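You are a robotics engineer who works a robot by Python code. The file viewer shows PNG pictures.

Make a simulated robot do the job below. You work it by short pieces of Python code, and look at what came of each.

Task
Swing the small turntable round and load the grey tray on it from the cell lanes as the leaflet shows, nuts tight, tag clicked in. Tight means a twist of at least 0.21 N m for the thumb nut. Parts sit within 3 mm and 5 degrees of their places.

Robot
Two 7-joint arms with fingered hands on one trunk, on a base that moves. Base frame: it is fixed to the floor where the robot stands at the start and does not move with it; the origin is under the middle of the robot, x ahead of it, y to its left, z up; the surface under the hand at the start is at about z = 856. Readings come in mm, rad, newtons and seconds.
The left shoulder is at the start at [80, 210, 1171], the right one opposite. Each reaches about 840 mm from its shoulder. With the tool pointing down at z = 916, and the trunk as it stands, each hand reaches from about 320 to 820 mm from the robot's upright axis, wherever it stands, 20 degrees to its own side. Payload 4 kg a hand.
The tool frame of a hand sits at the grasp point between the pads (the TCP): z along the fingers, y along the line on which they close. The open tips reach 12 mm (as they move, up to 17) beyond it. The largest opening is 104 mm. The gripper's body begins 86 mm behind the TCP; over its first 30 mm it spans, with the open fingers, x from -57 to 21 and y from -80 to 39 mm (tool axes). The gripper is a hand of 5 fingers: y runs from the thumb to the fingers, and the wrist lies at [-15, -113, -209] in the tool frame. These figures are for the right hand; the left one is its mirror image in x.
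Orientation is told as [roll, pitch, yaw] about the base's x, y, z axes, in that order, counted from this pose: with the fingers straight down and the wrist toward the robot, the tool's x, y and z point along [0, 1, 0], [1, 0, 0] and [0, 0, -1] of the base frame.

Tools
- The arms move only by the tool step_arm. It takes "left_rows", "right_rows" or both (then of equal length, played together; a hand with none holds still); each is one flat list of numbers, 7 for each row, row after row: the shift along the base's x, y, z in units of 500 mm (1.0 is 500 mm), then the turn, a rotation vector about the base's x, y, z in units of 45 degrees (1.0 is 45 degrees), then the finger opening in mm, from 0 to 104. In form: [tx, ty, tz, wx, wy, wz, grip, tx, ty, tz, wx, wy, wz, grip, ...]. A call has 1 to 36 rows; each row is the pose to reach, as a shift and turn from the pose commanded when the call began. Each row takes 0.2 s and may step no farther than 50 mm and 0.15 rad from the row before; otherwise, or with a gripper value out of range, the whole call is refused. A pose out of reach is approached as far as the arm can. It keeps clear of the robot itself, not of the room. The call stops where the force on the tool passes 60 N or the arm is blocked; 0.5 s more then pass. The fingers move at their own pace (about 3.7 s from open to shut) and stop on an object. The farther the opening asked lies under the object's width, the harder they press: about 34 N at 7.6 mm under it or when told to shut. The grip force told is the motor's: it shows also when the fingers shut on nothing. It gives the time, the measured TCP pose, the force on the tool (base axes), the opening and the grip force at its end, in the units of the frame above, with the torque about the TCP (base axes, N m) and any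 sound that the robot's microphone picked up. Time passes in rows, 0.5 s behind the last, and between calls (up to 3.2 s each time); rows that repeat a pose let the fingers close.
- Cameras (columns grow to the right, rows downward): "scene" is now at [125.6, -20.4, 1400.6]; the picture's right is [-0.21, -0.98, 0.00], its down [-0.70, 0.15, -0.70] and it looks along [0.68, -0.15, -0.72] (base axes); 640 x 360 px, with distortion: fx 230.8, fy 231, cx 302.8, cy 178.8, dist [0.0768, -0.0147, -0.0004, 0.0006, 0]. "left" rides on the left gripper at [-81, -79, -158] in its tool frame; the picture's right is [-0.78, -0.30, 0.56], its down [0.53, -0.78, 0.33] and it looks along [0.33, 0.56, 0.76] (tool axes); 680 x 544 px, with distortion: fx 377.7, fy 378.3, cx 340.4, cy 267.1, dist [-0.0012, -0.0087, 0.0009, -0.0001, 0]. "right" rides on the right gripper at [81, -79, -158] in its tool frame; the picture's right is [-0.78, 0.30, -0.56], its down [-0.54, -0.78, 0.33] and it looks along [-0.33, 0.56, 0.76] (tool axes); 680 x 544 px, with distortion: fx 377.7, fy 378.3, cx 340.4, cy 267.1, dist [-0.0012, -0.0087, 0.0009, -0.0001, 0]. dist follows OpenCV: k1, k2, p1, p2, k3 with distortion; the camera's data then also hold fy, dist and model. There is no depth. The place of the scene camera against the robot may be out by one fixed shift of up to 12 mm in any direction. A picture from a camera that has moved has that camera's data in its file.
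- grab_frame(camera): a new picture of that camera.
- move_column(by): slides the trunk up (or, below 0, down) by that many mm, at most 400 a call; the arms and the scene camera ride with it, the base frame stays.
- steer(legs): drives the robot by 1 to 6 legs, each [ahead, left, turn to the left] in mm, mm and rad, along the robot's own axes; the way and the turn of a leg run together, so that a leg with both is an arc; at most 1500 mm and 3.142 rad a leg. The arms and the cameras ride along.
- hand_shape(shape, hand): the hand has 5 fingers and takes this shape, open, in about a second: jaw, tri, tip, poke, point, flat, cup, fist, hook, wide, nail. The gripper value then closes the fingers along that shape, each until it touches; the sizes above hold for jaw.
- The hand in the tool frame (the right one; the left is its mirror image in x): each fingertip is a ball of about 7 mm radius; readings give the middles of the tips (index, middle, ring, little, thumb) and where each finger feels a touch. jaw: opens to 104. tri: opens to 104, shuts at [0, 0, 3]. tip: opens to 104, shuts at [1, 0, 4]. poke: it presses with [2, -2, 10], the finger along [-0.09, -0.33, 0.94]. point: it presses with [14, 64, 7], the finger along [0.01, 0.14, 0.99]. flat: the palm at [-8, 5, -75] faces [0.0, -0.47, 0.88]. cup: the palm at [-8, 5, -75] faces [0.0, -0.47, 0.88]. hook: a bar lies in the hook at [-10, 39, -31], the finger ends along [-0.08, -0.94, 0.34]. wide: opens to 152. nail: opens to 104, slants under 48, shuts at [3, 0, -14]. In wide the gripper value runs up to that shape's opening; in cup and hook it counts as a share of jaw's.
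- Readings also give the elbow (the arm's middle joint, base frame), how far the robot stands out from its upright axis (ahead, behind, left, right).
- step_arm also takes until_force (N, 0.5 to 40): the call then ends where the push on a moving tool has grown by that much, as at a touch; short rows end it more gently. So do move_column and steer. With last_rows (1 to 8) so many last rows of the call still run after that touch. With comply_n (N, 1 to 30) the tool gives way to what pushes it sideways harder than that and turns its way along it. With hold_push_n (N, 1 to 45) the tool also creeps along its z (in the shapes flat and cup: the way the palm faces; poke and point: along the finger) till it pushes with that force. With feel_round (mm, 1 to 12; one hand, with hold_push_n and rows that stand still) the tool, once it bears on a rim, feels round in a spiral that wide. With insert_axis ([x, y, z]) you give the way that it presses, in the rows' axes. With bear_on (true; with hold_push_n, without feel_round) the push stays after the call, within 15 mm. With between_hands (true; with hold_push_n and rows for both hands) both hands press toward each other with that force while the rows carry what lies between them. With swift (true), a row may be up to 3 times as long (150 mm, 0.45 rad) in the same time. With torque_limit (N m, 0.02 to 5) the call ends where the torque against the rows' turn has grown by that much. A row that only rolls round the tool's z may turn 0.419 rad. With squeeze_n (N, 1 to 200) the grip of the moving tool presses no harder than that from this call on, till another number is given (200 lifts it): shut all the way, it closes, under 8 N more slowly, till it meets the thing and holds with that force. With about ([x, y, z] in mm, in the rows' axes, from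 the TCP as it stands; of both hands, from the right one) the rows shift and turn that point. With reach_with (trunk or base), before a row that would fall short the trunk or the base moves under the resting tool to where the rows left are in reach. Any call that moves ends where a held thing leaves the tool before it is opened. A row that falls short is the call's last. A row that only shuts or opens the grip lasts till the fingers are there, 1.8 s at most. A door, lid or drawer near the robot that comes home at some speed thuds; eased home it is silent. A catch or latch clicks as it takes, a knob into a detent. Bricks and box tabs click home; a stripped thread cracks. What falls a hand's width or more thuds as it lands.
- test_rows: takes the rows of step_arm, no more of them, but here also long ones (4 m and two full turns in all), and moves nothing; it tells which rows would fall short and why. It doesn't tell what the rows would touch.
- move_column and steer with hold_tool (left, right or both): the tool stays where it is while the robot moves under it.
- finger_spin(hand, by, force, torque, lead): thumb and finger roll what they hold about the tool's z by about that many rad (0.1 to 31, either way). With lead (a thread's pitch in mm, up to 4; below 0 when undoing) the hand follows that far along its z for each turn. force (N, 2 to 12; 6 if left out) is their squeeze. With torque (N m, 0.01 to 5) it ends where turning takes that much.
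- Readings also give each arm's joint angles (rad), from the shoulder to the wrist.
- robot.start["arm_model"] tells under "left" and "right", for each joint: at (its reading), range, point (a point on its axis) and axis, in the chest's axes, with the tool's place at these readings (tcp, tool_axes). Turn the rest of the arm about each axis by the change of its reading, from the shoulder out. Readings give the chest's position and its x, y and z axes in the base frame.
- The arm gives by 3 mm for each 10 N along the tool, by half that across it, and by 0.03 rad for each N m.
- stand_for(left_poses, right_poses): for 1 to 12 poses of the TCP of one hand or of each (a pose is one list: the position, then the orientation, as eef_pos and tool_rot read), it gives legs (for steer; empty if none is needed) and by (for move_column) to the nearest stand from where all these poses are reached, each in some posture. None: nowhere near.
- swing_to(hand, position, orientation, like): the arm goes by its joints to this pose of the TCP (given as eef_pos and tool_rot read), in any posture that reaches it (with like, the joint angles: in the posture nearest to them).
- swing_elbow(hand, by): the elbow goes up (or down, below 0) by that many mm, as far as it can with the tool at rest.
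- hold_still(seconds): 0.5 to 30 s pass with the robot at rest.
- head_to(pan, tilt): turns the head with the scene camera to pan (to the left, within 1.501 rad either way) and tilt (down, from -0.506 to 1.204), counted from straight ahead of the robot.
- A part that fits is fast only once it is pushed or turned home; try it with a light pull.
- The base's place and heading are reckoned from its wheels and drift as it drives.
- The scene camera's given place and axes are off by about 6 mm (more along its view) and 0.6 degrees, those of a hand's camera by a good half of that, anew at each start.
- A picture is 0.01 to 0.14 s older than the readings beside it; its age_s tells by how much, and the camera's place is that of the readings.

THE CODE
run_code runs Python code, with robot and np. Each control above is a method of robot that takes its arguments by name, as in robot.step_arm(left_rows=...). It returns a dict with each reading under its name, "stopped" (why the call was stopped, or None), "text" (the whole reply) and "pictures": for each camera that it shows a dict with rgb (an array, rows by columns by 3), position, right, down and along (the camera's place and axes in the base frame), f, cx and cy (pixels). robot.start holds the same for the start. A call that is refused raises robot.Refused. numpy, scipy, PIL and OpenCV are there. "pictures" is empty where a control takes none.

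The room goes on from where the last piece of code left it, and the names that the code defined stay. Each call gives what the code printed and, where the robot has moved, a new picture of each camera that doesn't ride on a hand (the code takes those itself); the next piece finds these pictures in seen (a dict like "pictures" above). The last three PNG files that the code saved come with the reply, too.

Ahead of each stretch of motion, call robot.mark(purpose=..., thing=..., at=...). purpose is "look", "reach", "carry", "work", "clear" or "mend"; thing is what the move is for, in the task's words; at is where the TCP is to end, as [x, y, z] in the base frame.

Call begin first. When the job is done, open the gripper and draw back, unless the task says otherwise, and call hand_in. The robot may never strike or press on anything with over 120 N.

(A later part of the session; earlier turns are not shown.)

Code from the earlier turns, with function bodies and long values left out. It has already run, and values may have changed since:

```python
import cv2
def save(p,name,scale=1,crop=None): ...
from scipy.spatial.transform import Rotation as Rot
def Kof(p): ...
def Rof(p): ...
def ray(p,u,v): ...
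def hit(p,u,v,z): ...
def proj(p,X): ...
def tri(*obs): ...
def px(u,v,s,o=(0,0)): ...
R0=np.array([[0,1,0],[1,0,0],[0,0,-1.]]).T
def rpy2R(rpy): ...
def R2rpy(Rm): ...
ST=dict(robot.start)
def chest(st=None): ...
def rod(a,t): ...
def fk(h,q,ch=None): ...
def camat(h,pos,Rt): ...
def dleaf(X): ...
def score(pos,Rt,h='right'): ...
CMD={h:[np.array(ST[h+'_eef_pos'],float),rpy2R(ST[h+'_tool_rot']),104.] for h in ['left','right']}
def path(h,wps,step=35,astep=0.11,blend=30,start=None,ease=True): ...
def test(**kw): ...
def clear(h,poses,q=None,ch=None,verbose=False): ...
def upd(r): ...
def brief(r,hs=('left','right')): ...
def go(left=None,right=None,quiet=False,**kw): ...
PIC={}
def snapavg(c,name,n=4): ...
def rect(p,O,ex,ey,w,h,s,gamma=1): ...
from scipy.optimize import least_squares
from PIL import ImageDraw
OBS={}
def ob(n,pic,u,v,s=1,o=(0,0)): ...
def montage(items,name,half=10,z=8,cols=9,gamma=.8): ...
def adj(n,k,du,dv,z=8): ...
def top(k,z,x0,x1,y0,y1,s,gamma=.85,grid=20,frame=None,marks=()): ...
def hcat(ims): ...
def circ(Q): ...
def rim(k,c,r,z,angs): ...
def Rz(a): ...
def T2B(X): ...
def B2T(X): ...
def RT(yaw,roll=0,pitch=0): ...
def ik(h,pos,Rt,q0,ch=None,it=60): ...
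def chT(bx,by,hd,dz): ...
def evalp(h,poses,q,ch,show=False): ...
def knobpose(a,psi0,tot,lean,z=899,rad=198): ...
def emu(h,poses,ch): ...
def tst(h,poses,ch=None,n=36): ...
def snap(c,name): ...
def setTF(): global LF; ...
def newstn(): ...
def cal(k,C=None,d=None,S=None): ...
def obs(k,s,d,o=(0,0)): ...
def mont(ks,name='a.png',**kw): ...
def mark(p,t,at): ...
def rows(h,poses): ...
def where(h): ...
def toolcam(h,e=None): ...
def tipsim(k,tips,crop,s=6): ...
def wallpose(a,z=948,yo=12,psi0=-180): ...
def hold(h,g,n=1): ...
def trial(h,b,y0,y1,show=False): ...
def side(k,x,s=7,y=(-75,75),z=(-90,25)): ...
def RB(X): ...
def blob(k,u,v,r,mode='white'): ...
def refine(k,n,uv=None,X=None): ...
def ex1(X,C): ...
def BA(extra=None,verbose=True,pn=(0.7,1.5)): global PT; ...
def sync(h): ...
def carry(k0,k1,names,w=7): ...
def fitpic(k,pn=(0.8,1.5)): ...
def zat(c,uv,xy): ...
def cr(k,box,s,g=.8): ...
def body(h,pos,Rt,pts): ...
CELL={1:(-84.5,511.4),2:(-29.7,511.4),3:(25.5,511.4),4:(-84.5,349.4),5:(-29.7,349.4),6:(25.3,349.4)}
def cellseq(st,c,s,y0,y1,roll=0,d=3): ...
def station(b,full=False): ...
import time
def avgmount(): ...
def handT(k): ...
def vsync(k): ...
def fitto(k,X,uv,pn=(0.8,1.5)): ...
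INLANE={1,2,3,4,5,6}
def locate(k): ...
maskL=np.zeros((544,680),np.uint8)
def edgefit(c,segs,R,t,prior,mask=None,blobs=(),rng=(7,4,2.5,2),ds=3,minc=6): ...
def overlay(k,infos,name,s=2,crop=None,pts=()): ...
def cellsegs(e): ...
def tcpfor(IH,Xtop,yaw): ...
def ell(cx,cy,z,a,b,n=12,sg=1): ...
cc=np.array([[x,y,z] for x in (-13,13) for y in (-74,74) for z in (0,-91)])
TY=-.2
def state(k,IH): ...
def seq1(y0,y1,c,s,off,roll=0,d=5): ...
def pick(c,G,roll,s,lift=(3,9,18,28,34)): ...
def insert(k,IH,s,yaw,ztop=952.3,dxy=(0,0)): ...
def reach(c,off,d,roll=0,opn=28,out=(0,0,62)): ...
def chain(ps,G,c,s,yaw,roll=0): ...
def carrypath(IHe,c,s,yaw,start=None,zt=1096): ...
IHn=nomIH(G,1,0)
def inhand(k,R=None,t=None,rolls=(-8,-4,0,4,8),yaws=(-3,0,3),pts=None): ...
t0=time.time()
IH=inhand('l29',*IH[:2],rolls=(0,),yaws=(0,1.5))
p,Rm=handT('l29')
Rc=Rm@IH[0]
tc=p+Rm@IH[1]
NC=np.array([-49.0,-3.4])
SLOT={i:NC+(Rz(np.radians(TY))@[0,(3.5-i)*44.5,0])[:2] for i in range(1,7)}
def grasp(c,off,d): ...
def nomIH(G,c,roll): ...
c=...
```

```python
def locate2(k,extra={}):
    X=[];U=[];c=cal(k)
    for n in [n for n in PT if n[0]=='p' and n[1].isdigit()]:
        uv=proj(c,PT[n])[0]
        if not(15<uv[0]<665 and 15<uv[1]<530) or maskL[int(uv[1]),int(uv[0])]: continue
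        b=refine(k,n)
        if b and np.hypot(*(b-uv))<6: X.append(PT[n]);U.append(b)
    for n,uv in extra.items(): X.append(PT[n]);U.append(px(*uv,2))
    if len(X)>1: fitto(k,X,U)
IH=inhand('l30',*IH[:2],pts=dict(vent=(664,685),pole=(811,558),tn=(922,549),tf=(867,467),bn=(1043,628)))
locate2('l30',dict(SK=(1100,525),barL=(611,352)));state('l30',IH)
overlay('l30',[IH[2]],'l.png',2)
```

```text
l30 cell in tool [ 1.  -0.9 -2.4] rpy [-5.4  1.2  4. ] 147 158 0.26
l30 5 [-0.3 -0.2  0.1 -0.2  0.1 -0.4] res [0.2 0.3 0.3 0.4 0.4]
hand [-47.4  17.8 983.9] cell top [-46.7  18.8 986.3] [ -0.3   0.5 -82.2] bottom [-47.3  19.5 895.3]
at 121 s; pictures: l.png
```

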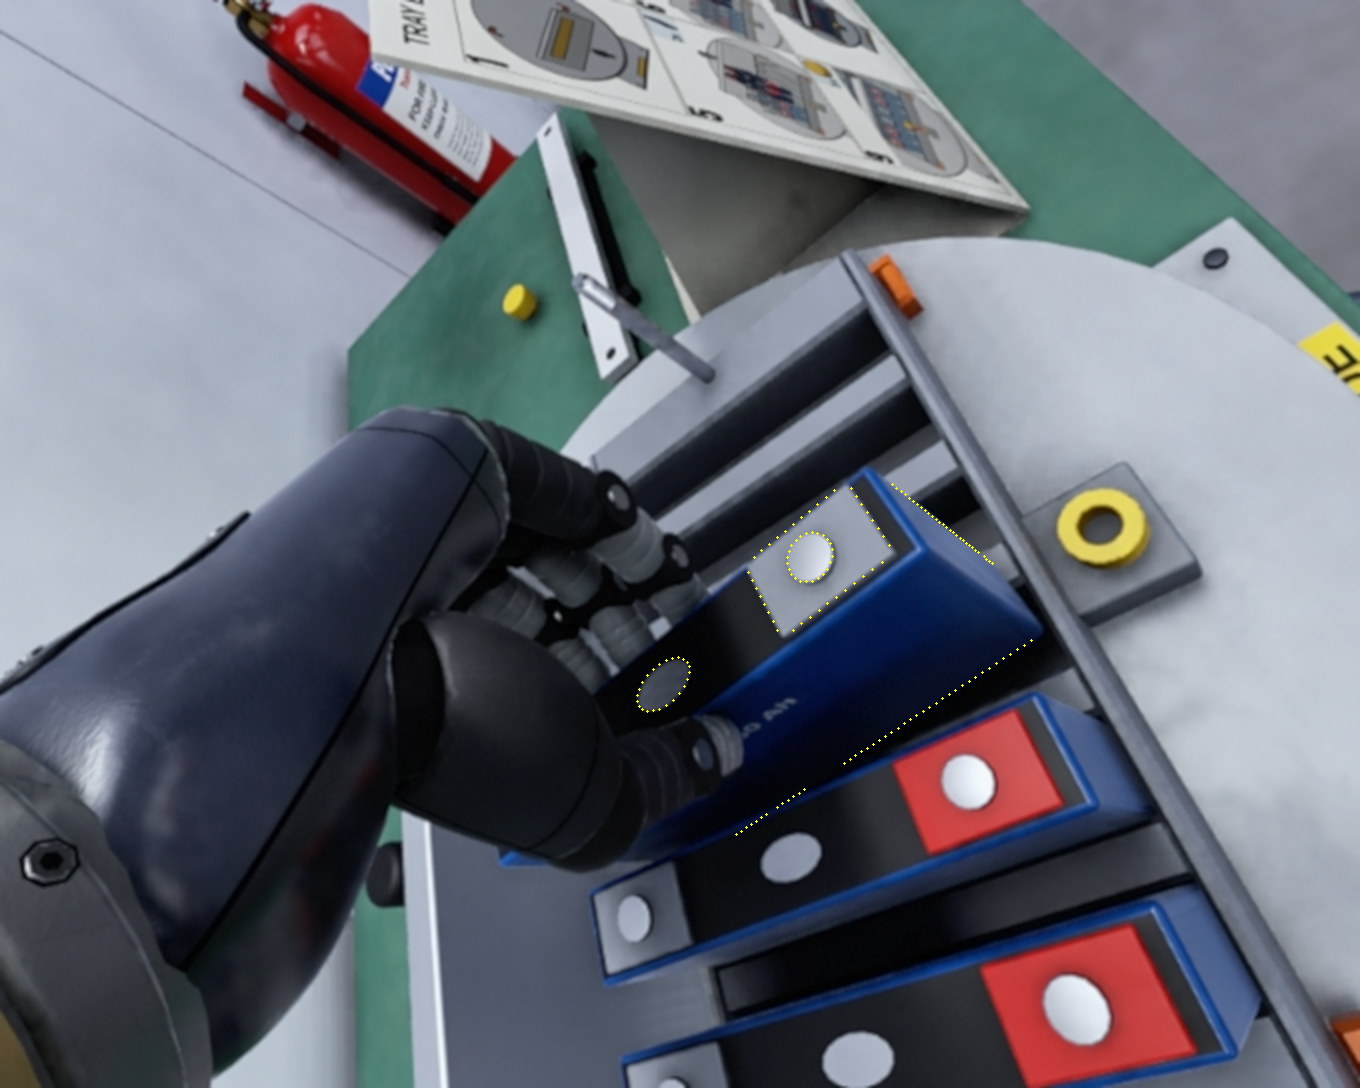

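```python
mark('mend','cell',T2B([*SLOT[3],949]))
vsync('l30')
ps=path('left',[tcpfor(IH,[*SLOT[3],985.3],-90+1.0)],astep=.022,ease=False)
r=go(left=ps,quiet=True);where('left')
snapavg('left','l31',2);IH=inhand('l31',*IH[:2],rolls=(-2,0,2),yaws=(-8,-5,-2.5,0,2.5));locate2('l31');state('l31',IH);overlay('l31',[IH[2]],'l.png',2,(200,150,680,544))
```

```text
seen hand at [-47.4  17.8 983.9] [  5.1  -0.4 -86.2]
left T pos [-51.   18.8 982.2] rpy [  5.8  -0.6 -93.2] F [ 0.2  1.1 -7.7] Tq [-0.    0.01  0.  ] w 16.5 gf 34.3 tips [[-9.5, 16.5, 3.6], [9.3, 15.9, 3.0], [26.5, 15.5, -0.4], [42.1, 15.3, -12.5], [-2.5, -19.4, 3.4]]
l31 cell in tool [ 0.9  0.  -1.8] rpy [-4.5  1.7  4.1] 131 163 0.37
l31 2 [-0.5  0.   0.1 -0.1 -0.3 -0. ] res [0.2 0.1]
hand [-49.7  19.1 982.7] cell top [-49.   19.  984.6] [  1.3   0.7 -88.9] bottom [-47.   20.2 893.6]
at 122 s; pictures: scene, l.png
```

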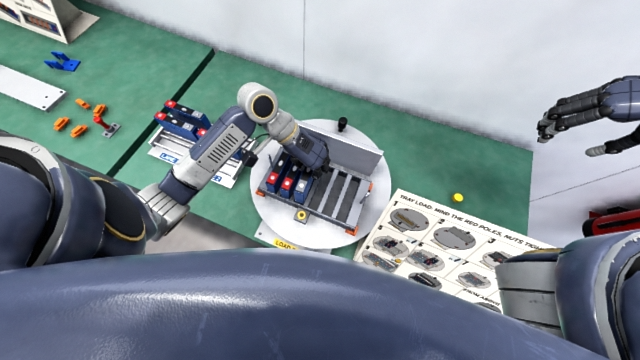

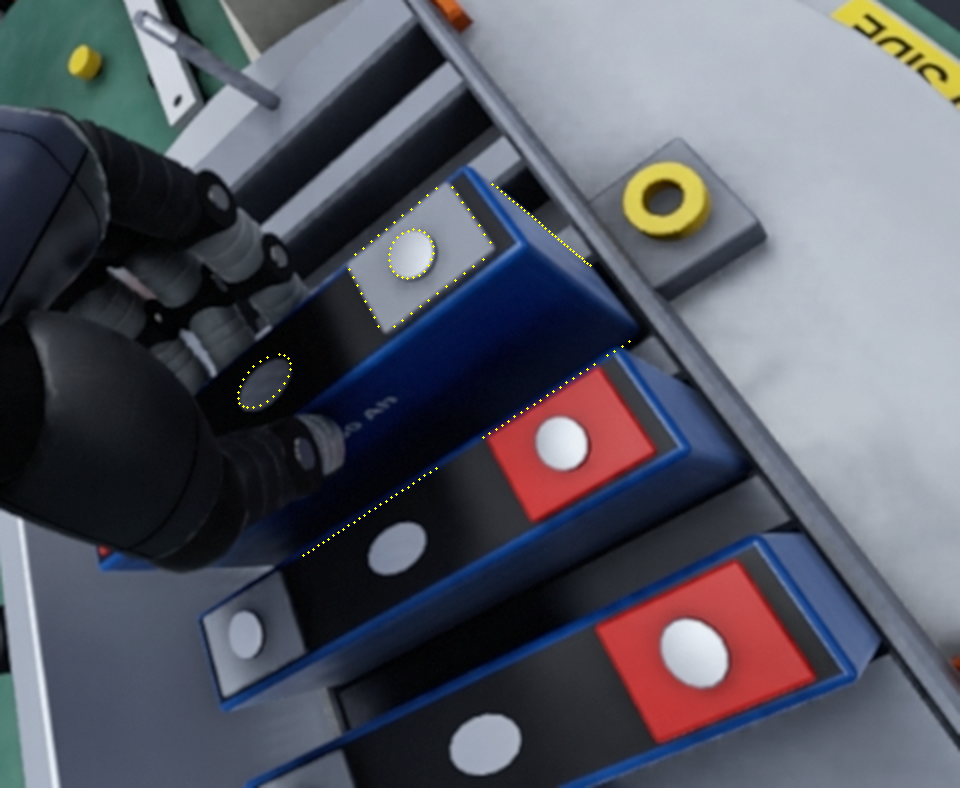

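```python
mark('carry','cell',T2B([*SLOT[3],949]))
p,Rm,_=CMD['left'];Rn=Rz(np.radians(-.8))@Rm
r=go(left=[(p-[0,0,z],Rn,0) for z in (3,7,11,14)],until_force=7,quiet=True);where('left')
if not r['stopped']:
    p,Rm,_=CMD['left'];r=go(left=[(p-[0,0,19.5*f],Rm,0) for f in (.25,.52,.76,.92,1)],quiet=True);where('left');print(ST.get('left_touch'))
for c,n in (('left','l32'),('right','r32')): snapavg(c,n,2)
hcat([cr('l32',(200,150,680,544),2),cr('r32',(140,0,330,160),5)]).save('a.png')
```

```text
left T pos [-52.5  16.8 969. ] rpy [  5.6  -0.8 -94.3] F [-1.  -0.5 -7.7] Tq [ 0.02  0.08 -0.21] w 17.2 gf 33.8 tips [[-1.8, 15.7, 2.7], [11.3, 16.3, 3.0], [26.5, 15.5, -0.4], [42.1, 15.3, -12.5], [-1.9, -18.6, 2.9]]
left T pos [-54.3  17.5 948.8] rpy [  5.6  -0.9 -93.9] F [-0.8  0.1 -5.8] Tq [-0.03  0.03 -0.15] w 17.2 gf 34.2 tips [[-0.7, 16.4, 3.4], [11.1, 16.8, 2.4], [26.3, 15.7, 0.0], [42.1, 15.3, -12.5], [-0.5, -18.9, 2.8]]
[[-0.6, 12.8, 3.3], [9.7, 12.5, 2.7], [26.2, 10.4, 0.4], None, [-0.1, -13.3, 2.5]]
at 125 s; pictures: scene, a.png
```

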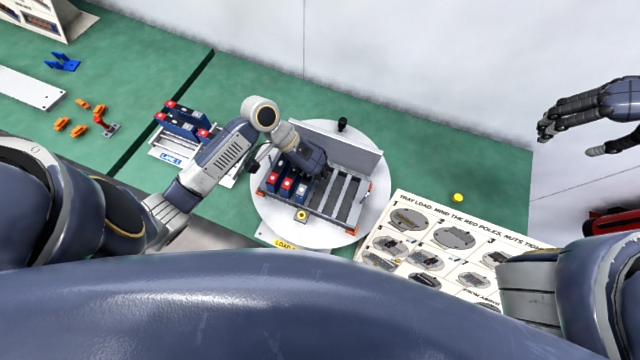

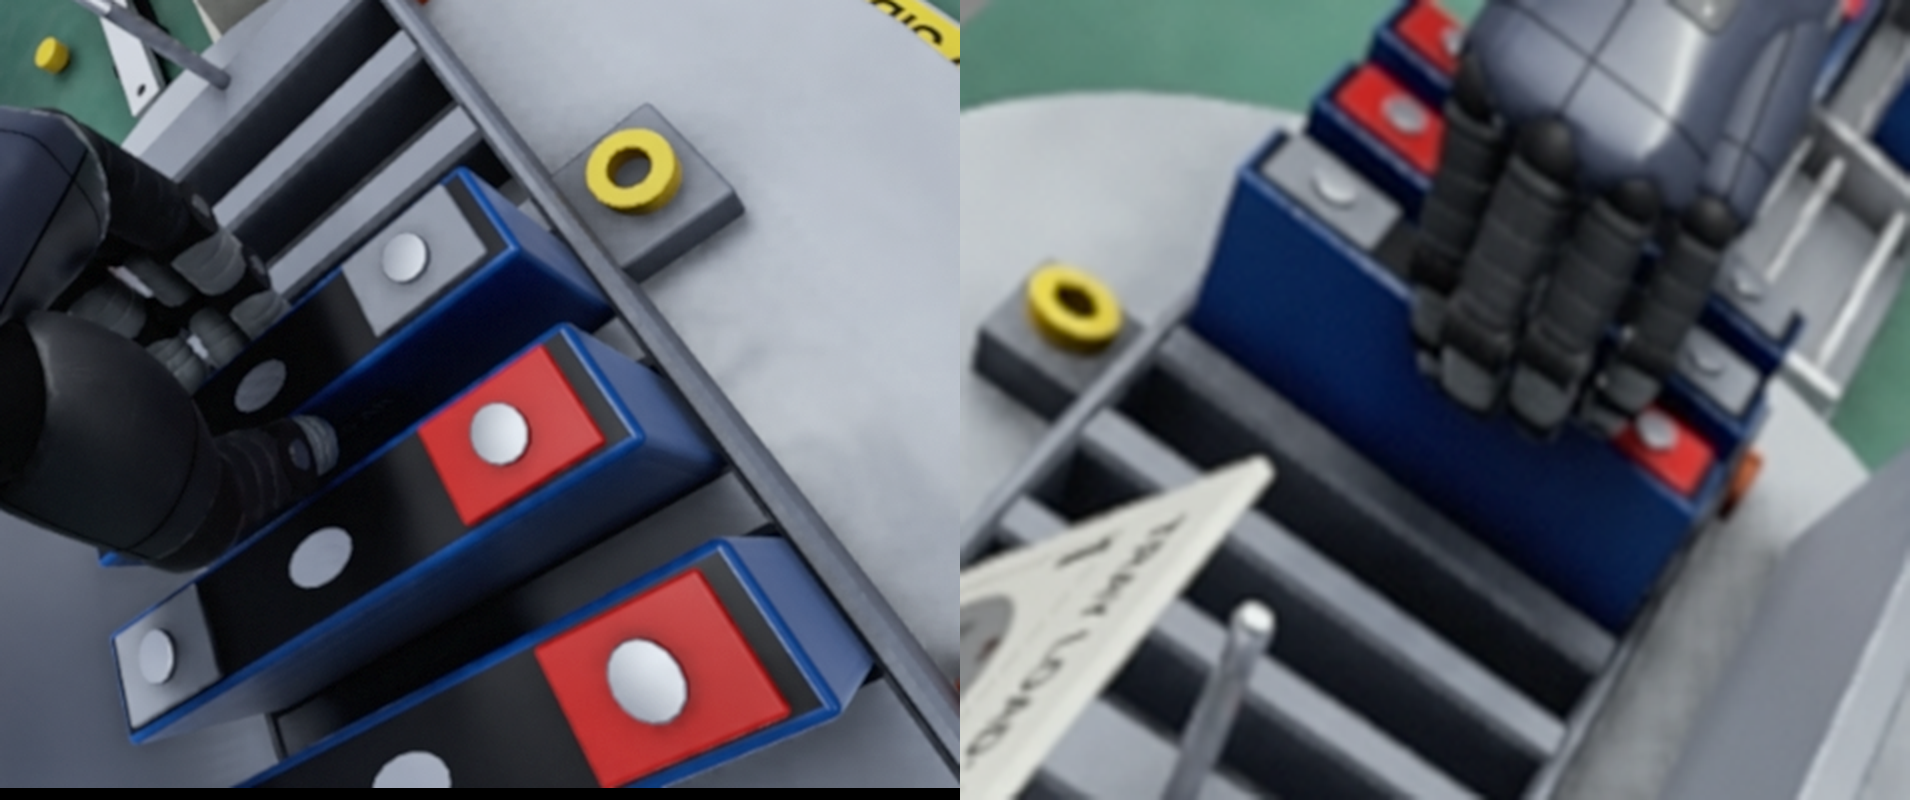

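```python
ps,G=reach(2,1,6);t=chain(ps,G,2,4,-90);print(len(ps),t)
if all(x.startswith('every') for x in t):
    mark('reach','cell',T2B(G))
    r=go(left=ps,quiet=True);where('left');print(B2T(ST['left_elbow']),ST['left_joint angles'],r.get('heard'))
    snapavg('left','l33',3);locate('l33');vsync('l33');snapavg('right','r33',2)
    hcat([cr('l33',(0,0,680,544),1.4),cr('r33',(140,0,330,160),5)]).save('a.png')
```

```text
22 ('every row is in reach', 'every row is in reach')
left T pos [-30.7 511.1 927.5] rpy [ 0.3 -0.3 -0.2] F [ 0.  -0.1  0.4] Tq [-0.05  0.01 -0.01] w 38.6 gf 0.0 tips [[-5.9, 27.1, 3.3], [11.1, 27.5, 3.9], [27.2, 27.8, 1.1], [42.6, 30.1, -12.5], [0.0, -27.3, 2.5]]
[-354.652  311.002 1110.4  ] [1.194, 0.696, -0.745, 1.052, 0.955, -1.171, -0.929] None
l33 5 [-0.2  0.2 -0.2 -0.1  0.3  0.2] res [0.3 1.2 0.7 0.1 0.3]
['c2m', 'c2g', 'c3g', 'c5r', 'c5m']
seen hand at [-30.9 510.7 927.6] [ 0.4 -0.2 -0.2]
at 131 s; pictures: scene, a.png
```

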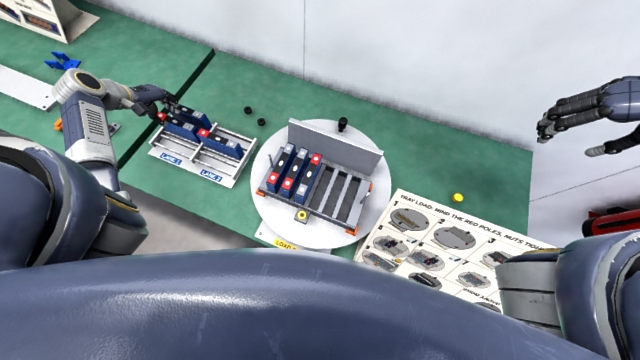

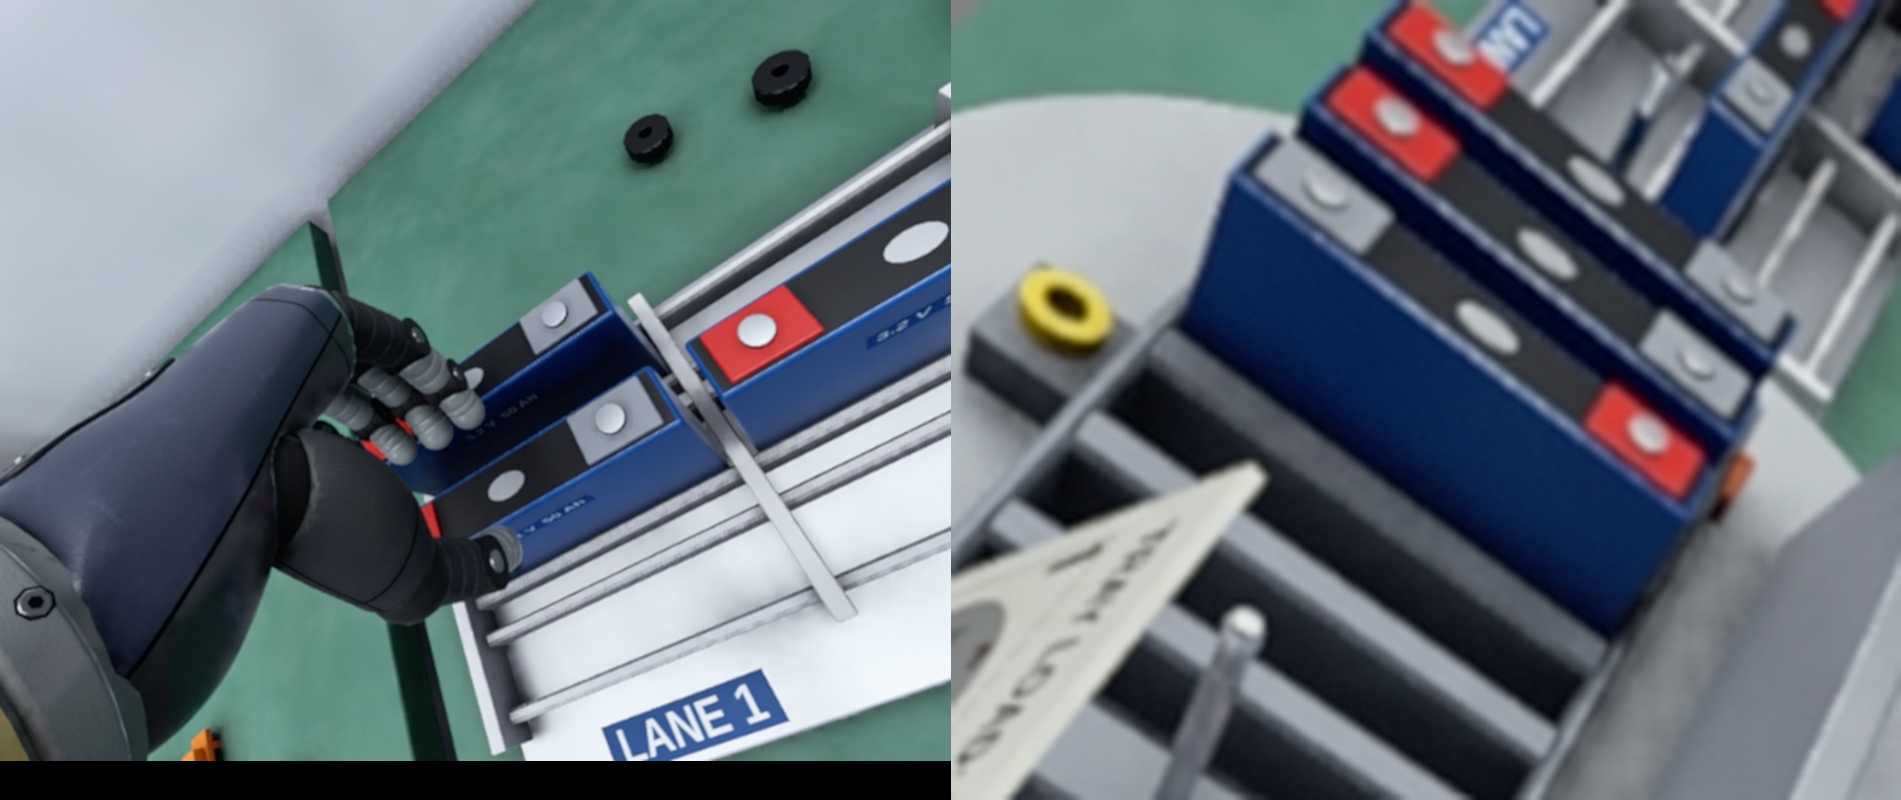

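```python
def pick(c,G,roll,s,lift=(3,9,18,28,34),sq=24):
    ps=path('left',[(T2B(G),RT(0,roll),36)],step=12);p,Rm,_=ps[-1]
    go(left=ps+[(p,Rm,0)],squeeze_n=sq,quiet=True);where('left');INLANE.discard(c)
    mark('carry','cell',T2B([*SLOT[s],948]))
    if lift: go(left=[(p+[0,0,z],Rm,0) for z in lift],quiet=True);where('left')
def carrypath(IHe,c,s,yaw,start=None,zt=1096):
    st=start or CMD['left'];my=(CELL[c][1]+SLOT[s][1])/2
    return path('left',[(np.r_[st[0][:2],1040],),tcpfor(IHe,[(CELL[c][0]-49)/2,max(my,215),zt+2],yaw*.45),tcpfor(IHe,[*SLOT[s],zt-14],yaw),(*tcpfor(IHe,[*SLOT[s],1006],yaw),None,24)],start=st,step=36,astep=.13,blend=30)
pick(2,G,0,4);IHn=nomIH(G,2,0)
snap('left','l34');IH=inhand('l34',*IHn)
ps=carrypath(IHn,2,4,-90);t=tst('left',ps);print(t)
if t.startswith('every') and ST['left_wrist_force'][2]<-6 and IH[1][2]<-3:
    r=go(left=ps,quiet=True);where('left');print(B2T(ST['left_elbow']),ST['left_joint angles'])
    for c,n in (('left','l35'),('right','r35')): snapavg(c,n,2)
    IH=inhand('l35',*IHn);locate2('l35');state('l35',IH);overlay('l35',[IH[2]],'l.png',2)
```

```text
left T pos [-29.3 510.9 893.5] rpy [ 0.   0.3 -0.2] F [-2.3  0.4  0.3] Tq [-0.01 -0.02 -0.09] w 21.4 gf 23.9 tips [[-6.2, 17.5, 3.7], [10.9, 18.1, 3.3], [26.9, 18.2, 0.9], [41.9, 16.5, -12.0], [-0.9, -17.4, 1.4]]
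left T pos [-28.4 509.  927. ] rpy [-0.1  0.3  0.1] F [ 0.4  0.2 -8.4] Tq [ 0.01 -0.02  0.  ] w 21.0 gf 24.1 tips [[-6.2, 17.5, 3.7], [12.1, 17.9, 3.5], [26.6, 17.2, 0.9], [41.9, 16.5, -12.0], [-2.2, -17.7, 2.0]]
l34 cell in tool [-0.2  0.5 -6. ] rpy [ 0.4 -0.   3. ] 155 166 0.19
every row is in reach
left T pos [-49.6 -26.8 999.9] rpy [  0.   -0.1 -90. ] F [-0.4  0.3 -8.2] Tq [-0.04  0.03 -0.01] w 20.8 gf 24.0 tips [[-6.2, 17.5, 3.7], [10.8, 18.2, 2.6], [26.8, 16.9, 0.5], [41.9, 16.5, -12.0], [0.3, -17.1, 2.6]]
[-262.002  255.444 1100.1  ] [0.51, 0.599, -1.234, 1.74, 1.11, -1.497, -0.888]
l35 cell in tool [ 0.6  0.3 -5.3] rpy [ 0.2 -0.5  1.8] 151 163 0.21
l35 2 [-1.3  0.6 -0.3 -0.6 -0.6  0.4] res [0.2 0.4]
hand [-48.7 -27.1 999.7] cell top [ -48.1  -27.4 1005. ] [  0.3  -0.5 -88.1] bottom [-47.6 -28.2 914. ]
at 141 s; pictures: scene, l.png
```

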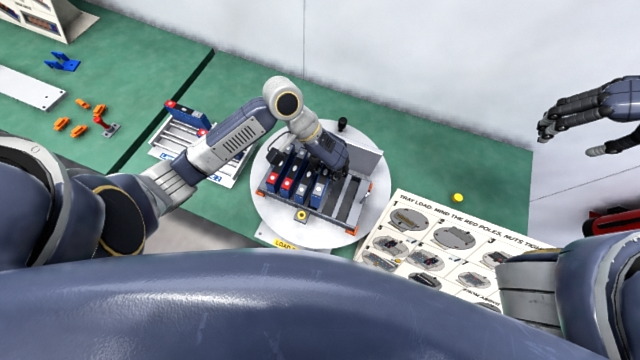

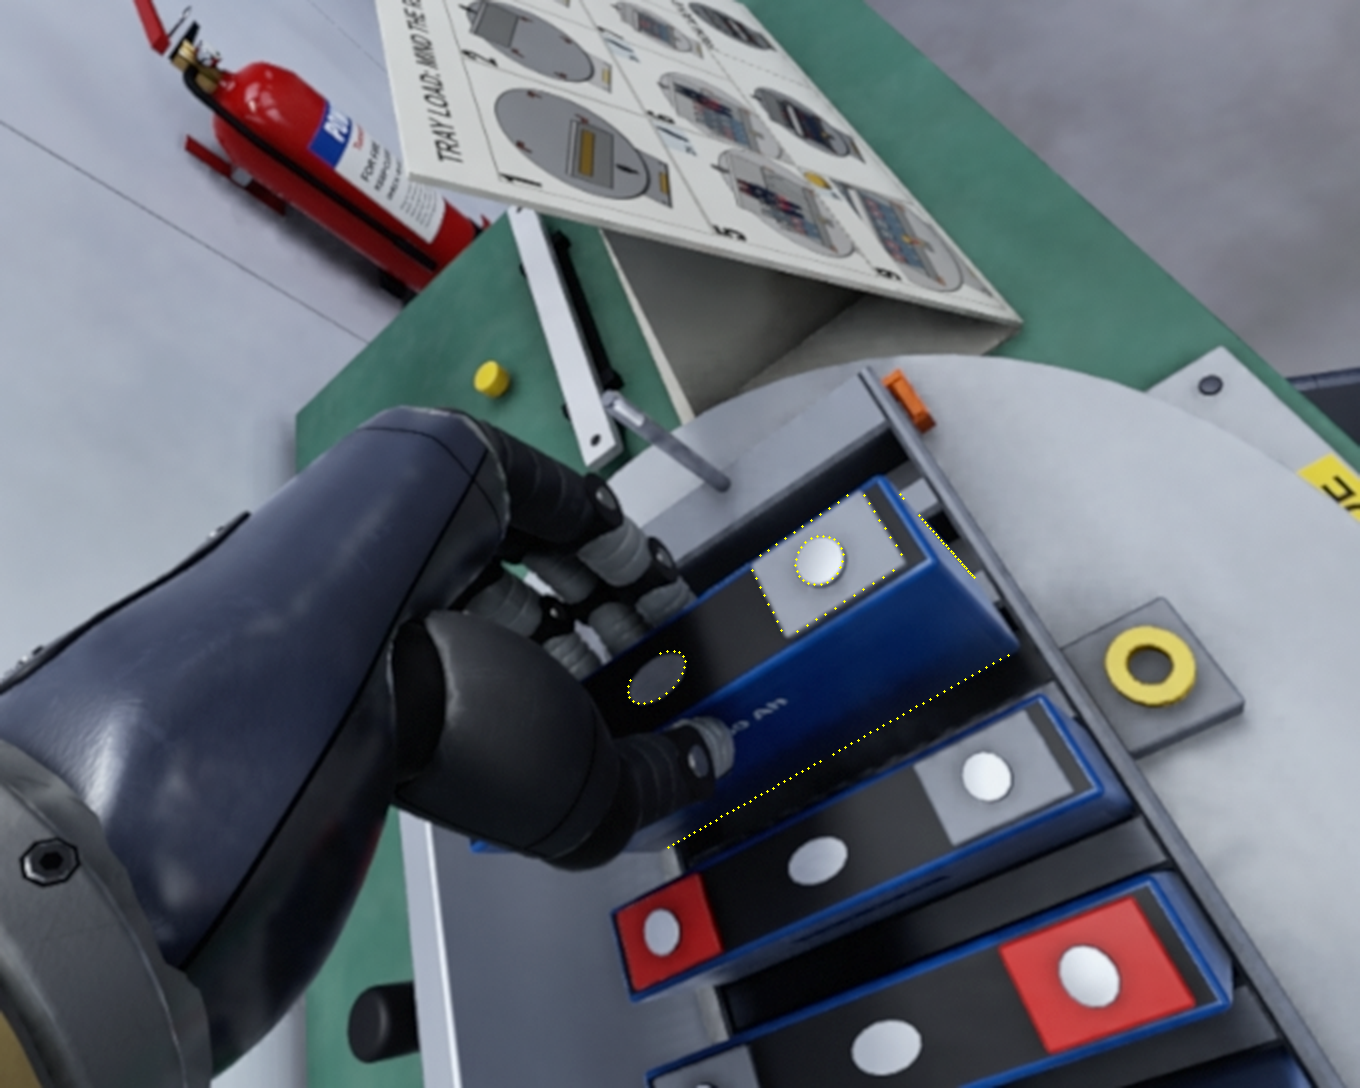

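```python
locate2('l35',dict(SK=(1150,664),barL=(596,440),scrR=(1210,384),tag=(488,378),lfTL=(410,178)));state('l35',IH)
r=insert('l35',IH,4,-90,ztop=951.3)
for c,n in (('left','l36'),('right','r36')): snapavg(c,n,2)
hcat([cr('l36',(200,150,680,544),2),cr('r36',(140,0,330,160),5)]).save('a.png')
def carrypath6(IHe,c,s,start=None):
    st=start or CMD['left']
    return path('left',[(np.r_[st[0][:2],1040],),tcpfor(IHe,[-15,205,1096],28),tcpfor(IHe,[-15,90,1094],50),tcpfor(IHe,[-35,SLOT[s][1]+22,1072],90),(*tcpfor(IHe,[*SLOT[s],1006],90),None,22)],start=st,step=36,astep=.13,blend=30)
ps,G=reach(5,-8,9,-28);IHn=nomIH(G,5,-28);g=(T2B(G),RT(0,-28),0);c6=carrypath6(IHn,5,6,g)+[(*tcpfor(IHn,[*SLOT[6],952],90),0)]
print(tst('left',ps)[:200],tst('left',ps+[g]+c6)[:200]);print([round((dleaf(body('left',p,Rm,np.tile(p+Rm@[15,-113,-209],(7,1)))[0])-body('left',p,Rm,np.zeros((7,3)))[1])[23:].min()) for p,Rm,_ in c6])
```

```text
l35 7 [-2.   0.1 -1.4  0.3  0.1  0.1] res [0.4 0.2 0.5 0.3 0.  0.3 0.7]
hand [ -49.   -27.1 1001. ] cell top [ -48.4  -27.4 1006.3] [  0.2  -0.5 -88.1] bottom [-48.1 -28.2 915.4]
seen hand at [ -49.   -27.1 1001. ] [  0.   -0.  -89.9]
left T pos [-51.2 -24.1 966.2] rpy [ -0.4   0.6 -91.7] F [-0.1  0.3 -8.6] Tq [-0.01  0.01 -0.05] w 20.8 gf 23.5 tips [[-6.2, 17.5, 3.7], [10.8, 18.2, 2.6], [26.8, 16.9, 0.5], [41.9, 16.5, -12.0], [0.3, -17.1, 2.6]]
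left T pos [-50.7 -24.8 948. ] rpy [ -0.4   0.6 -91.7] F [ 1.1 -1.4 -2.5] Tq [ 0.04  0.   -0.01] w 20.8 gf 24.4 tips [[-6.2, 17.5, 3.7], [10.8, 18.2, 2.6], [26.9, 17.1, 0.2], [41.9, 16.5, -12.0], [0.3, -17.1, 2.6]]
[[-5.4, 13.7, 3.6], [10.3, 12.5, 3.2], [27.5, 12.6, 1.9], None, [-0.6, -14.9, 2.0]]
every row is in reach every row is in reach
[525, 527, 532, 538, 529, 497, 461, 426, 390, 354, 317, 279, 241, 204, 167, 130, 94, 61, 45, 34, 25, 21, 5]
at 145 s; pictures: scene, a.png
```

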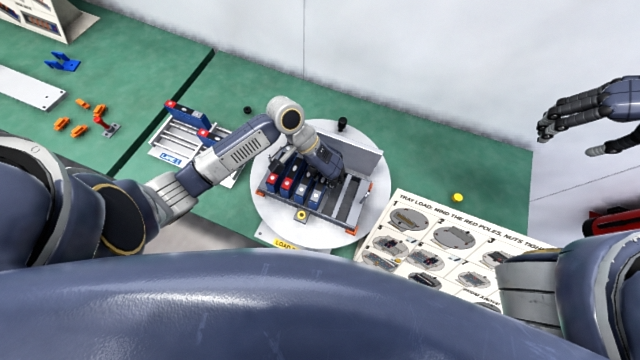

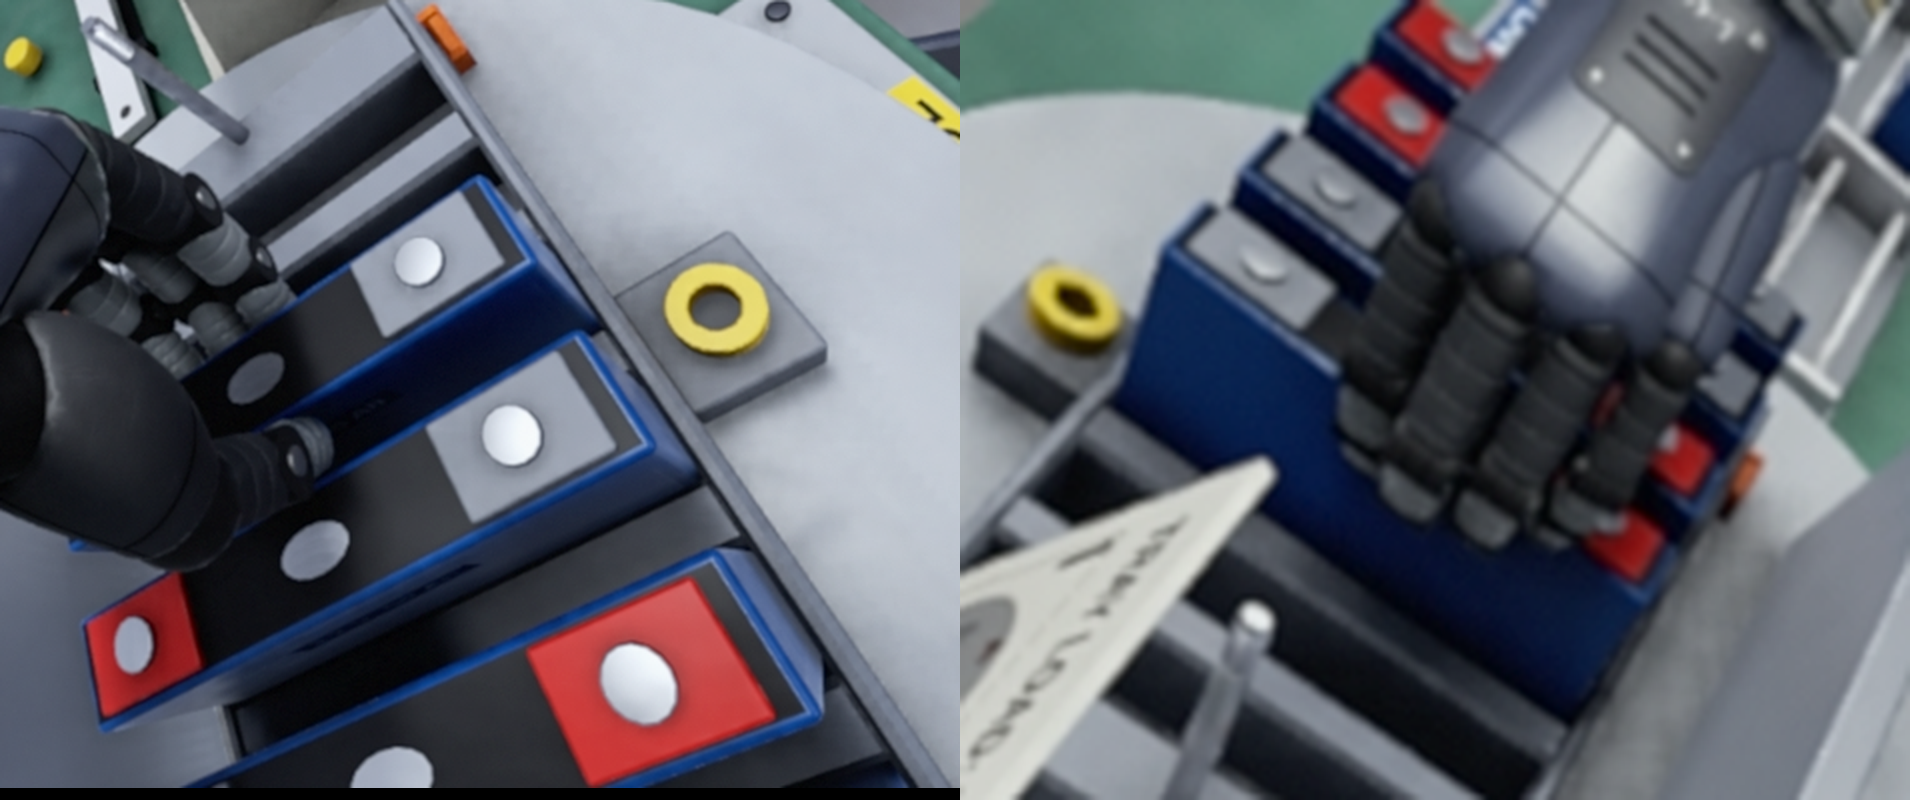

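```python
ps,G=reach(3,1,4.5);t=chain(ps,G,3,5,90);print(len(ps),t)
IHn=nomIH(G,3,0);g=(T2B(G),RT(0),0);c5_=carrypath(IHn,3,5,90,start=g)+[(*tcpfor(IHn,[*SLOT[5],952],90),0)]
def handcl(ps,h='left'):
    o=[]
    for p,Rm,*_ in ps:
        b,r=body(h,p,Rm,np.tile(p+Rm@[15 if h=='left' else -15,-113,-209],(7,1)));o.append(round((dleaf(b)-r)[23:].min()))
    return o
print(handcl(c5_)[-8:])
G6=np.r_[CELL[5],899.5-6]+[0,-13.7,0];IH6=nomIH(grasp(5,-13.7,6),5,-30)
def last(st):
    a=path('left',[(st[0]+[0,0,62],),(T2B([-40,140,1045]),RT(135,-15)),(T2B(G6+[0,0,105]),RT(180,-30)),(T2B(G6),)],start=st,step=70,astep=.3,ease=False)
    b=path('left',[(T2B(G6+[0,0,146]),),tcpfor(IH6,[-35,290,1090],-70),tcpfor(IH6,[-40,170,1100],-160),tcpfor(IH6,[-45,-20,1095],-250),tcpfor(IH6,[*SLOT[6],1085],-270),tcpfor(IH6,[*SLOT[6],952],-270)],start=a[-1],step=70,astep=.35,ease=False)
    return a+b
l6_=last(c5_[-1]);print(handcl(l6_))
full=ps[3::5]+[g]+c5_[2::4]+l6_;print(len(full));print(tst('left',full))
print(tst('left',path('left',[(T2B([-49,60,1050]),RT(0)),(T2B([*SLOT[5],1000]),RT(90))],step=90,astep=.4,ease=False)+l6_))
```

```text
23 ('every row is in reach', 'every row is in reach')
[158, 123, 91, 76, 65, 52, 46, 25]
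[55, 113, 164, 217, 260, 312, 377, 397, 392, 398, 411, 424, 427, 428, 431, 436, 428, 385, 344, 307, 273, 235, 192, 154, 133, 107, 50, 29, 11]
40
left hand would fall short: row 22, 23, 24, 25, 26, 27, 28, 29, 30, 33, 34, 35, 36 (row 22: joint 6, 7 at its end (1 is at the shoulder); short by 4.0 mm and 0.227 rad; another posture of the arm reaches the last pose; with reach_with the robot looks for a place from which the rows are in reach)
left hand would fall short: row 20, 21, 22, 23, 24, 25, 26, 27, 28, 29, 33, 34, 35, 36 (row 20: joint 6, 7 at its end (1 is at the shoulder); short by 5.0 mm and 0.227 rad; another posture of the arm reaches the last pose; with reach_with the robot looks for a place from which the rows are in reach)
at 145 s; pictures: scene
```

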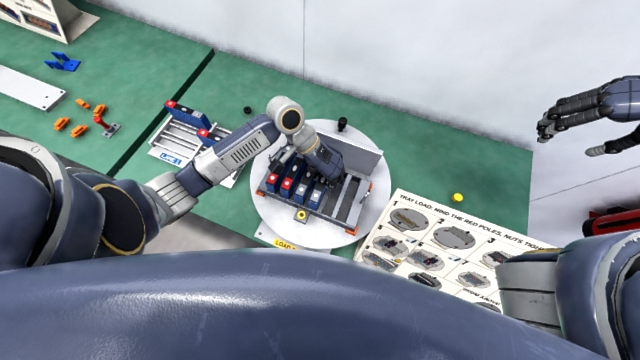

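```python
ax=np.array([0,-.606,-.795]);e2=np.array([0,.795,-.606])
def handpts():
    Pn=[]
    for s in np.linspace(0,130,14):
        for th in np.linspace(0,2*np.pi,24,endpoint=False): Pn.append((np.array([15,-52,-129])+s*ax+(36 if s<60 else 42)*(np.cos(th)*np.array([1,0,0])+np.sin(th)*e2),0))
    for c,r in [((0,-35,-98),24),((0,-35,-75),22),((0,-39,-50),11),((0,-31,-22),10),((0,-22,2),8),((-81,-79,-165),32),((-60,-75,-160),14),((-40,-72,-157),14)]: Pn.append((np.array(c,float),r))
    return np.array([a for a,b in Pn]),np.array([b for a,b in Pn])
HP,HR=handpts()
def showhand(k,kl,box,s,sg=1):
    p,Rm=handT(kl);c=cal(k);im=cr(k,box,s);dr=ImageDraw.Draw(im)
    for X,r in zip(p+(HP*[sg,1,1])@Rm.T,HR):
        u,v=(proj(c,X)[0]-box[:2]+.5)*s;rr=max(1,s*c['f']*r/((X-c['position'])@c['along']));dr.ellipse([u-rr,v-rr,u+rr,v+rr],outline=(255,255,0))
    return im
hcat([showhand('s17','l17',(0,0,180,125),5),showhand('s0','l0',(0,0,180,145),5)]).save('a.png')
for roll in (-45,-38,-30,-20,25,35):
  for pitch in (0,6):
    Rm=rpy2R(np.radians([0,pitch,0]));Rm=Rz(np.pi/2)@Rot.from_euler('x',roll,degrees=True).as_matrix()@Rm;o=[]
    for dz in (0,30,60,100):
        X=np.r_[SLOT[6],944+dz]+[8*np.sign(roll),0,0]+HP@Rm.T;d=dleaf(T2B(X))-HR;o.append((round(d.min()),HP[d.argmin()].round().tolist()))
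    print(roll,pitch,o)
Rm=rpy2R([0,0,np.pi/2]);d=dleaf(T2B(np.r_[SLOT[5],947]+HP@Rm.T))-HR;print('slot5',d.min())
```

```text
-45 0 [(23, [0.0, -35.0, -75.0]), (28, [0.0, -39.0, -50.0]), (33, [0.0, -39.0, -50.0]), (39, [0.0, -31.0, -22.0])]
-45 6 [(32, [0.0, -35.0, -75.0]), (34, [0.0, -39.0, -50.0]), (39, [0.0, -31.0, -22.0]), (42, [0.0, -31.0, -22.0])]
-38 0 [(22, [0.0, -35.0, -75.0]), (28, [0.0, -39.0, -50.0]), (32, [0.0, -39.0, -50.0]), (38, [0.0, -31.0, -22.0])]
-38 6 [(31, [0.0, -35.0, -75.0]), (34, [0.0, -39.0, -50.0]), (39, [0.0, -39.0, -50.0]), (42, [0.0, -31.0, -22.0])]
-30 0 [(21, [0.0, -35.0, -75.0]), (26, [0.0, -35.0, -75.0]), (31, [0.0, -39.0, -50.0]), (38, [0.0, -31.0, -22.0])]
-30 6 [(30, [0.0, -35.0, -75.0]), (33, [0.0, -39.0, -50.0]), (37, [0.0, -39.0, -50.0]), (41, [0.0, -31.0, -22.0])]
-20 0 [(21, [0.0, -35.0, -75.0]), (23, [0.0, -35.0, -75.0]), (29, [0.0, -39.0, -50.0]), (37, [0.0, -31.0, -22.0])]
-20 6 [(29, [0.0, -35.0, -75.0]), (32, [0.0, -35.0, -75.0]), (35, [0.0, -39.0, -50.0]), (40, [0.0, -31.0, -22.0])]
25 0 [(22, [46.0, -66.0, -118.0]), (34, [33.0, -77.0, -110.0]), (38, [0.0, -35.0, -75.0]), (41, [0.0, -31.0, -22.0])]
25 6 [(31, [40.0, -72.0, -114.0]), (43, [33.0, -77.0, -110.0]), (45, [0.0, -35.0, -75.0]), (43, [0.0, -31.0, -22.0])]
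35 0 [(42, [46.0, -66.0, -118.0]), (49, [40.0, -72.0, -114.0]), (46, [0.0, -35.0, -75.0]), (42, [0.0, -31.0, -22.0])]
35 6 [(50, [40.0, -72.0, -114.0]), (57, [33.0, -77.0, -110.0]), (52, [0.0, -39.0, -50.0]), (45, [0.0, -31.0, -22.0])]
slot5 26.84086759770246
at 145 s; pictures: a.png
```

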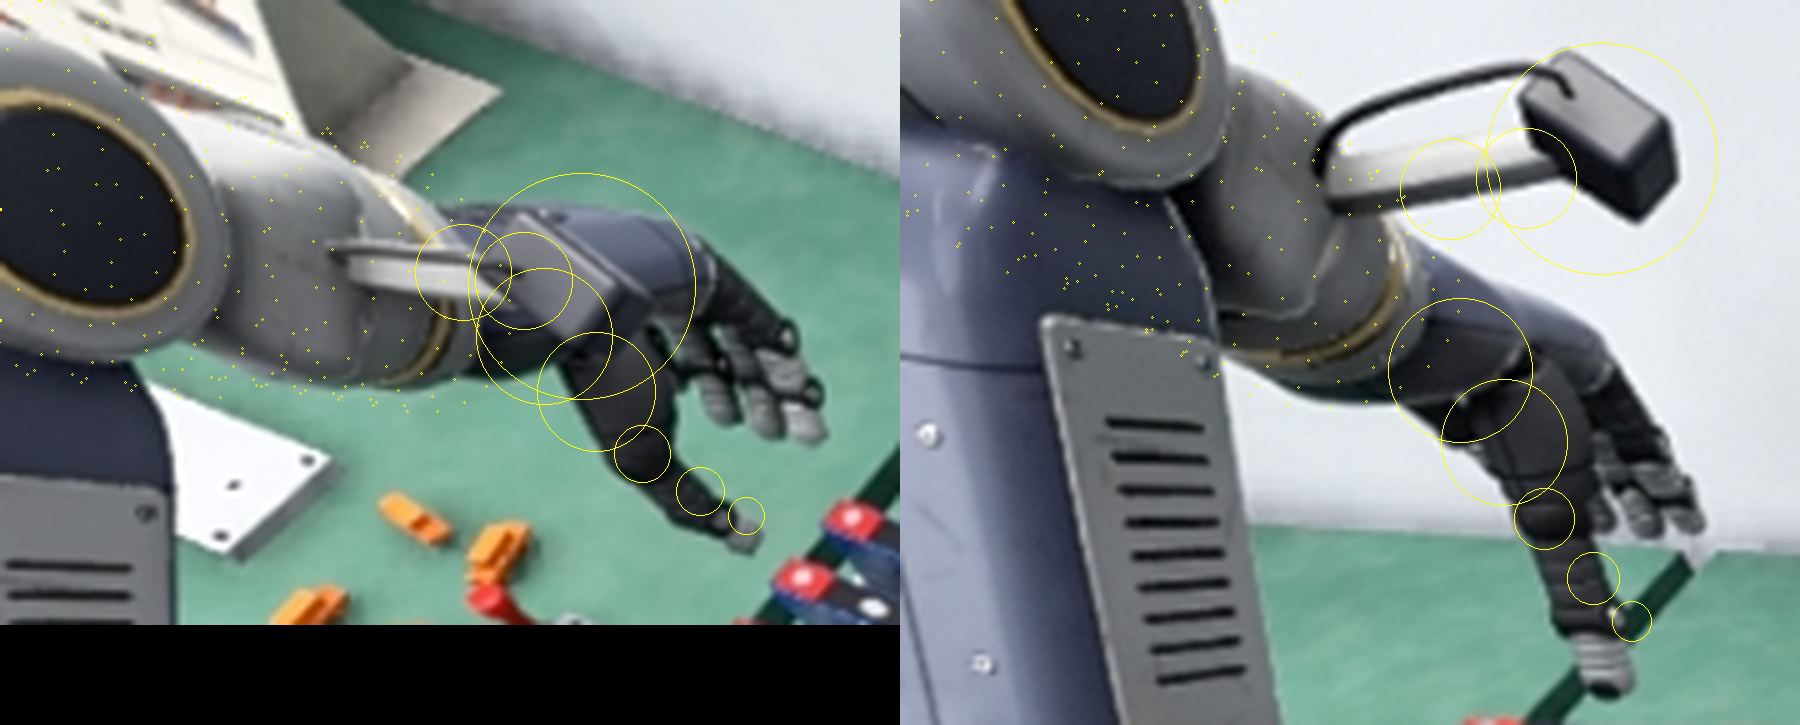

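```python
ps,G=reach(5,-8,8,-30)
mark('reach','cell',T2B(G))
r=go(left=ps,quiet=True);where('left');print(B2T(ST['left_elbow']),ST['left_joint angles'],r.get('heard'))
snapavg('left','l37',3);locate('l37');vsync('l37');snapavg('right','r37',2)
hcat([cr('l37',(0,0,680,544),1.4),cr('r37',(140,0,330,160),5)]).save('a.png')
IHn=nomIH(G,5,-30);g=(T2B(G),RT(0,-30),0);c6=carrypath6(IHn,5,6,g)+[(*tcpfor(IHn,[*SLOT[6],952],90),0)]
print(tst('left',[g]+c6)[:200]);print([round((dleaf(p+HP@Rm.T)-HR).min()) for p,Rm,_ in c6]);print(np.array([B2T(p[0]) for p in c6]).round().T)
```

```text
left T pos [-30.6 360.2 924.5] rpy [-30.2   0.1  -0.2] F [-1.2 -0.6  0.4] Tq [ 0.01  0.01 -0.01] w 38.1 gf 0.1 tips [[-5.7, 27.2, 4.0], [11.0, 27.4, 3.7], [27.7, 26.2, 0.1], [41.9, 28.4, -11.3], [-0.1, -27.7, 2.7]]
[-360.618  265.116 1084.5  ] [1.199, 0.536, -0.75, 1.143, 1.157, -1.426, -0.686] None
l37 2 [ 0.4 -0.3 -0.1  0.2  0.3 -0.1] res [0.  0.1]
['c5m', 'c5g']
seen hand at [-31.6 360.6 923.6] [-30.3   0.   -0.3]
every row is in reach
[533, 536, 540, 541, 529, 498, 462, 427, 392, 356, 320, 284, 247, 210, 173, 137, 101, 68, 52, 42, 34, 30, 21]
[[ -29.  -29.  -29.  -29.  -29.  -26.  -24.  -22.  -20.  -19.  -20.  -21.  -23.  -27.  -31.  -35.  -38.  -43.  -47.  -51.  -55.  -57.  -57.]
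 [ 357.  357.  357.  357.  346.  317.  284.  252.  219.  184.  150.  115.   81.   47.   13.  -20.  -54.  -84.  -97. -105. -111. -115. -115.]
 [ 909.  944.  978. 1013. 1040. 1053. 1064. 1075. 1084. 1088. 1087. 1086. 1084. 1080. 1076. 1072. 1069. 1060. 1046. 1028. 1008.  998.  944.]]
at 151 s; pictures: scene, a.png
```

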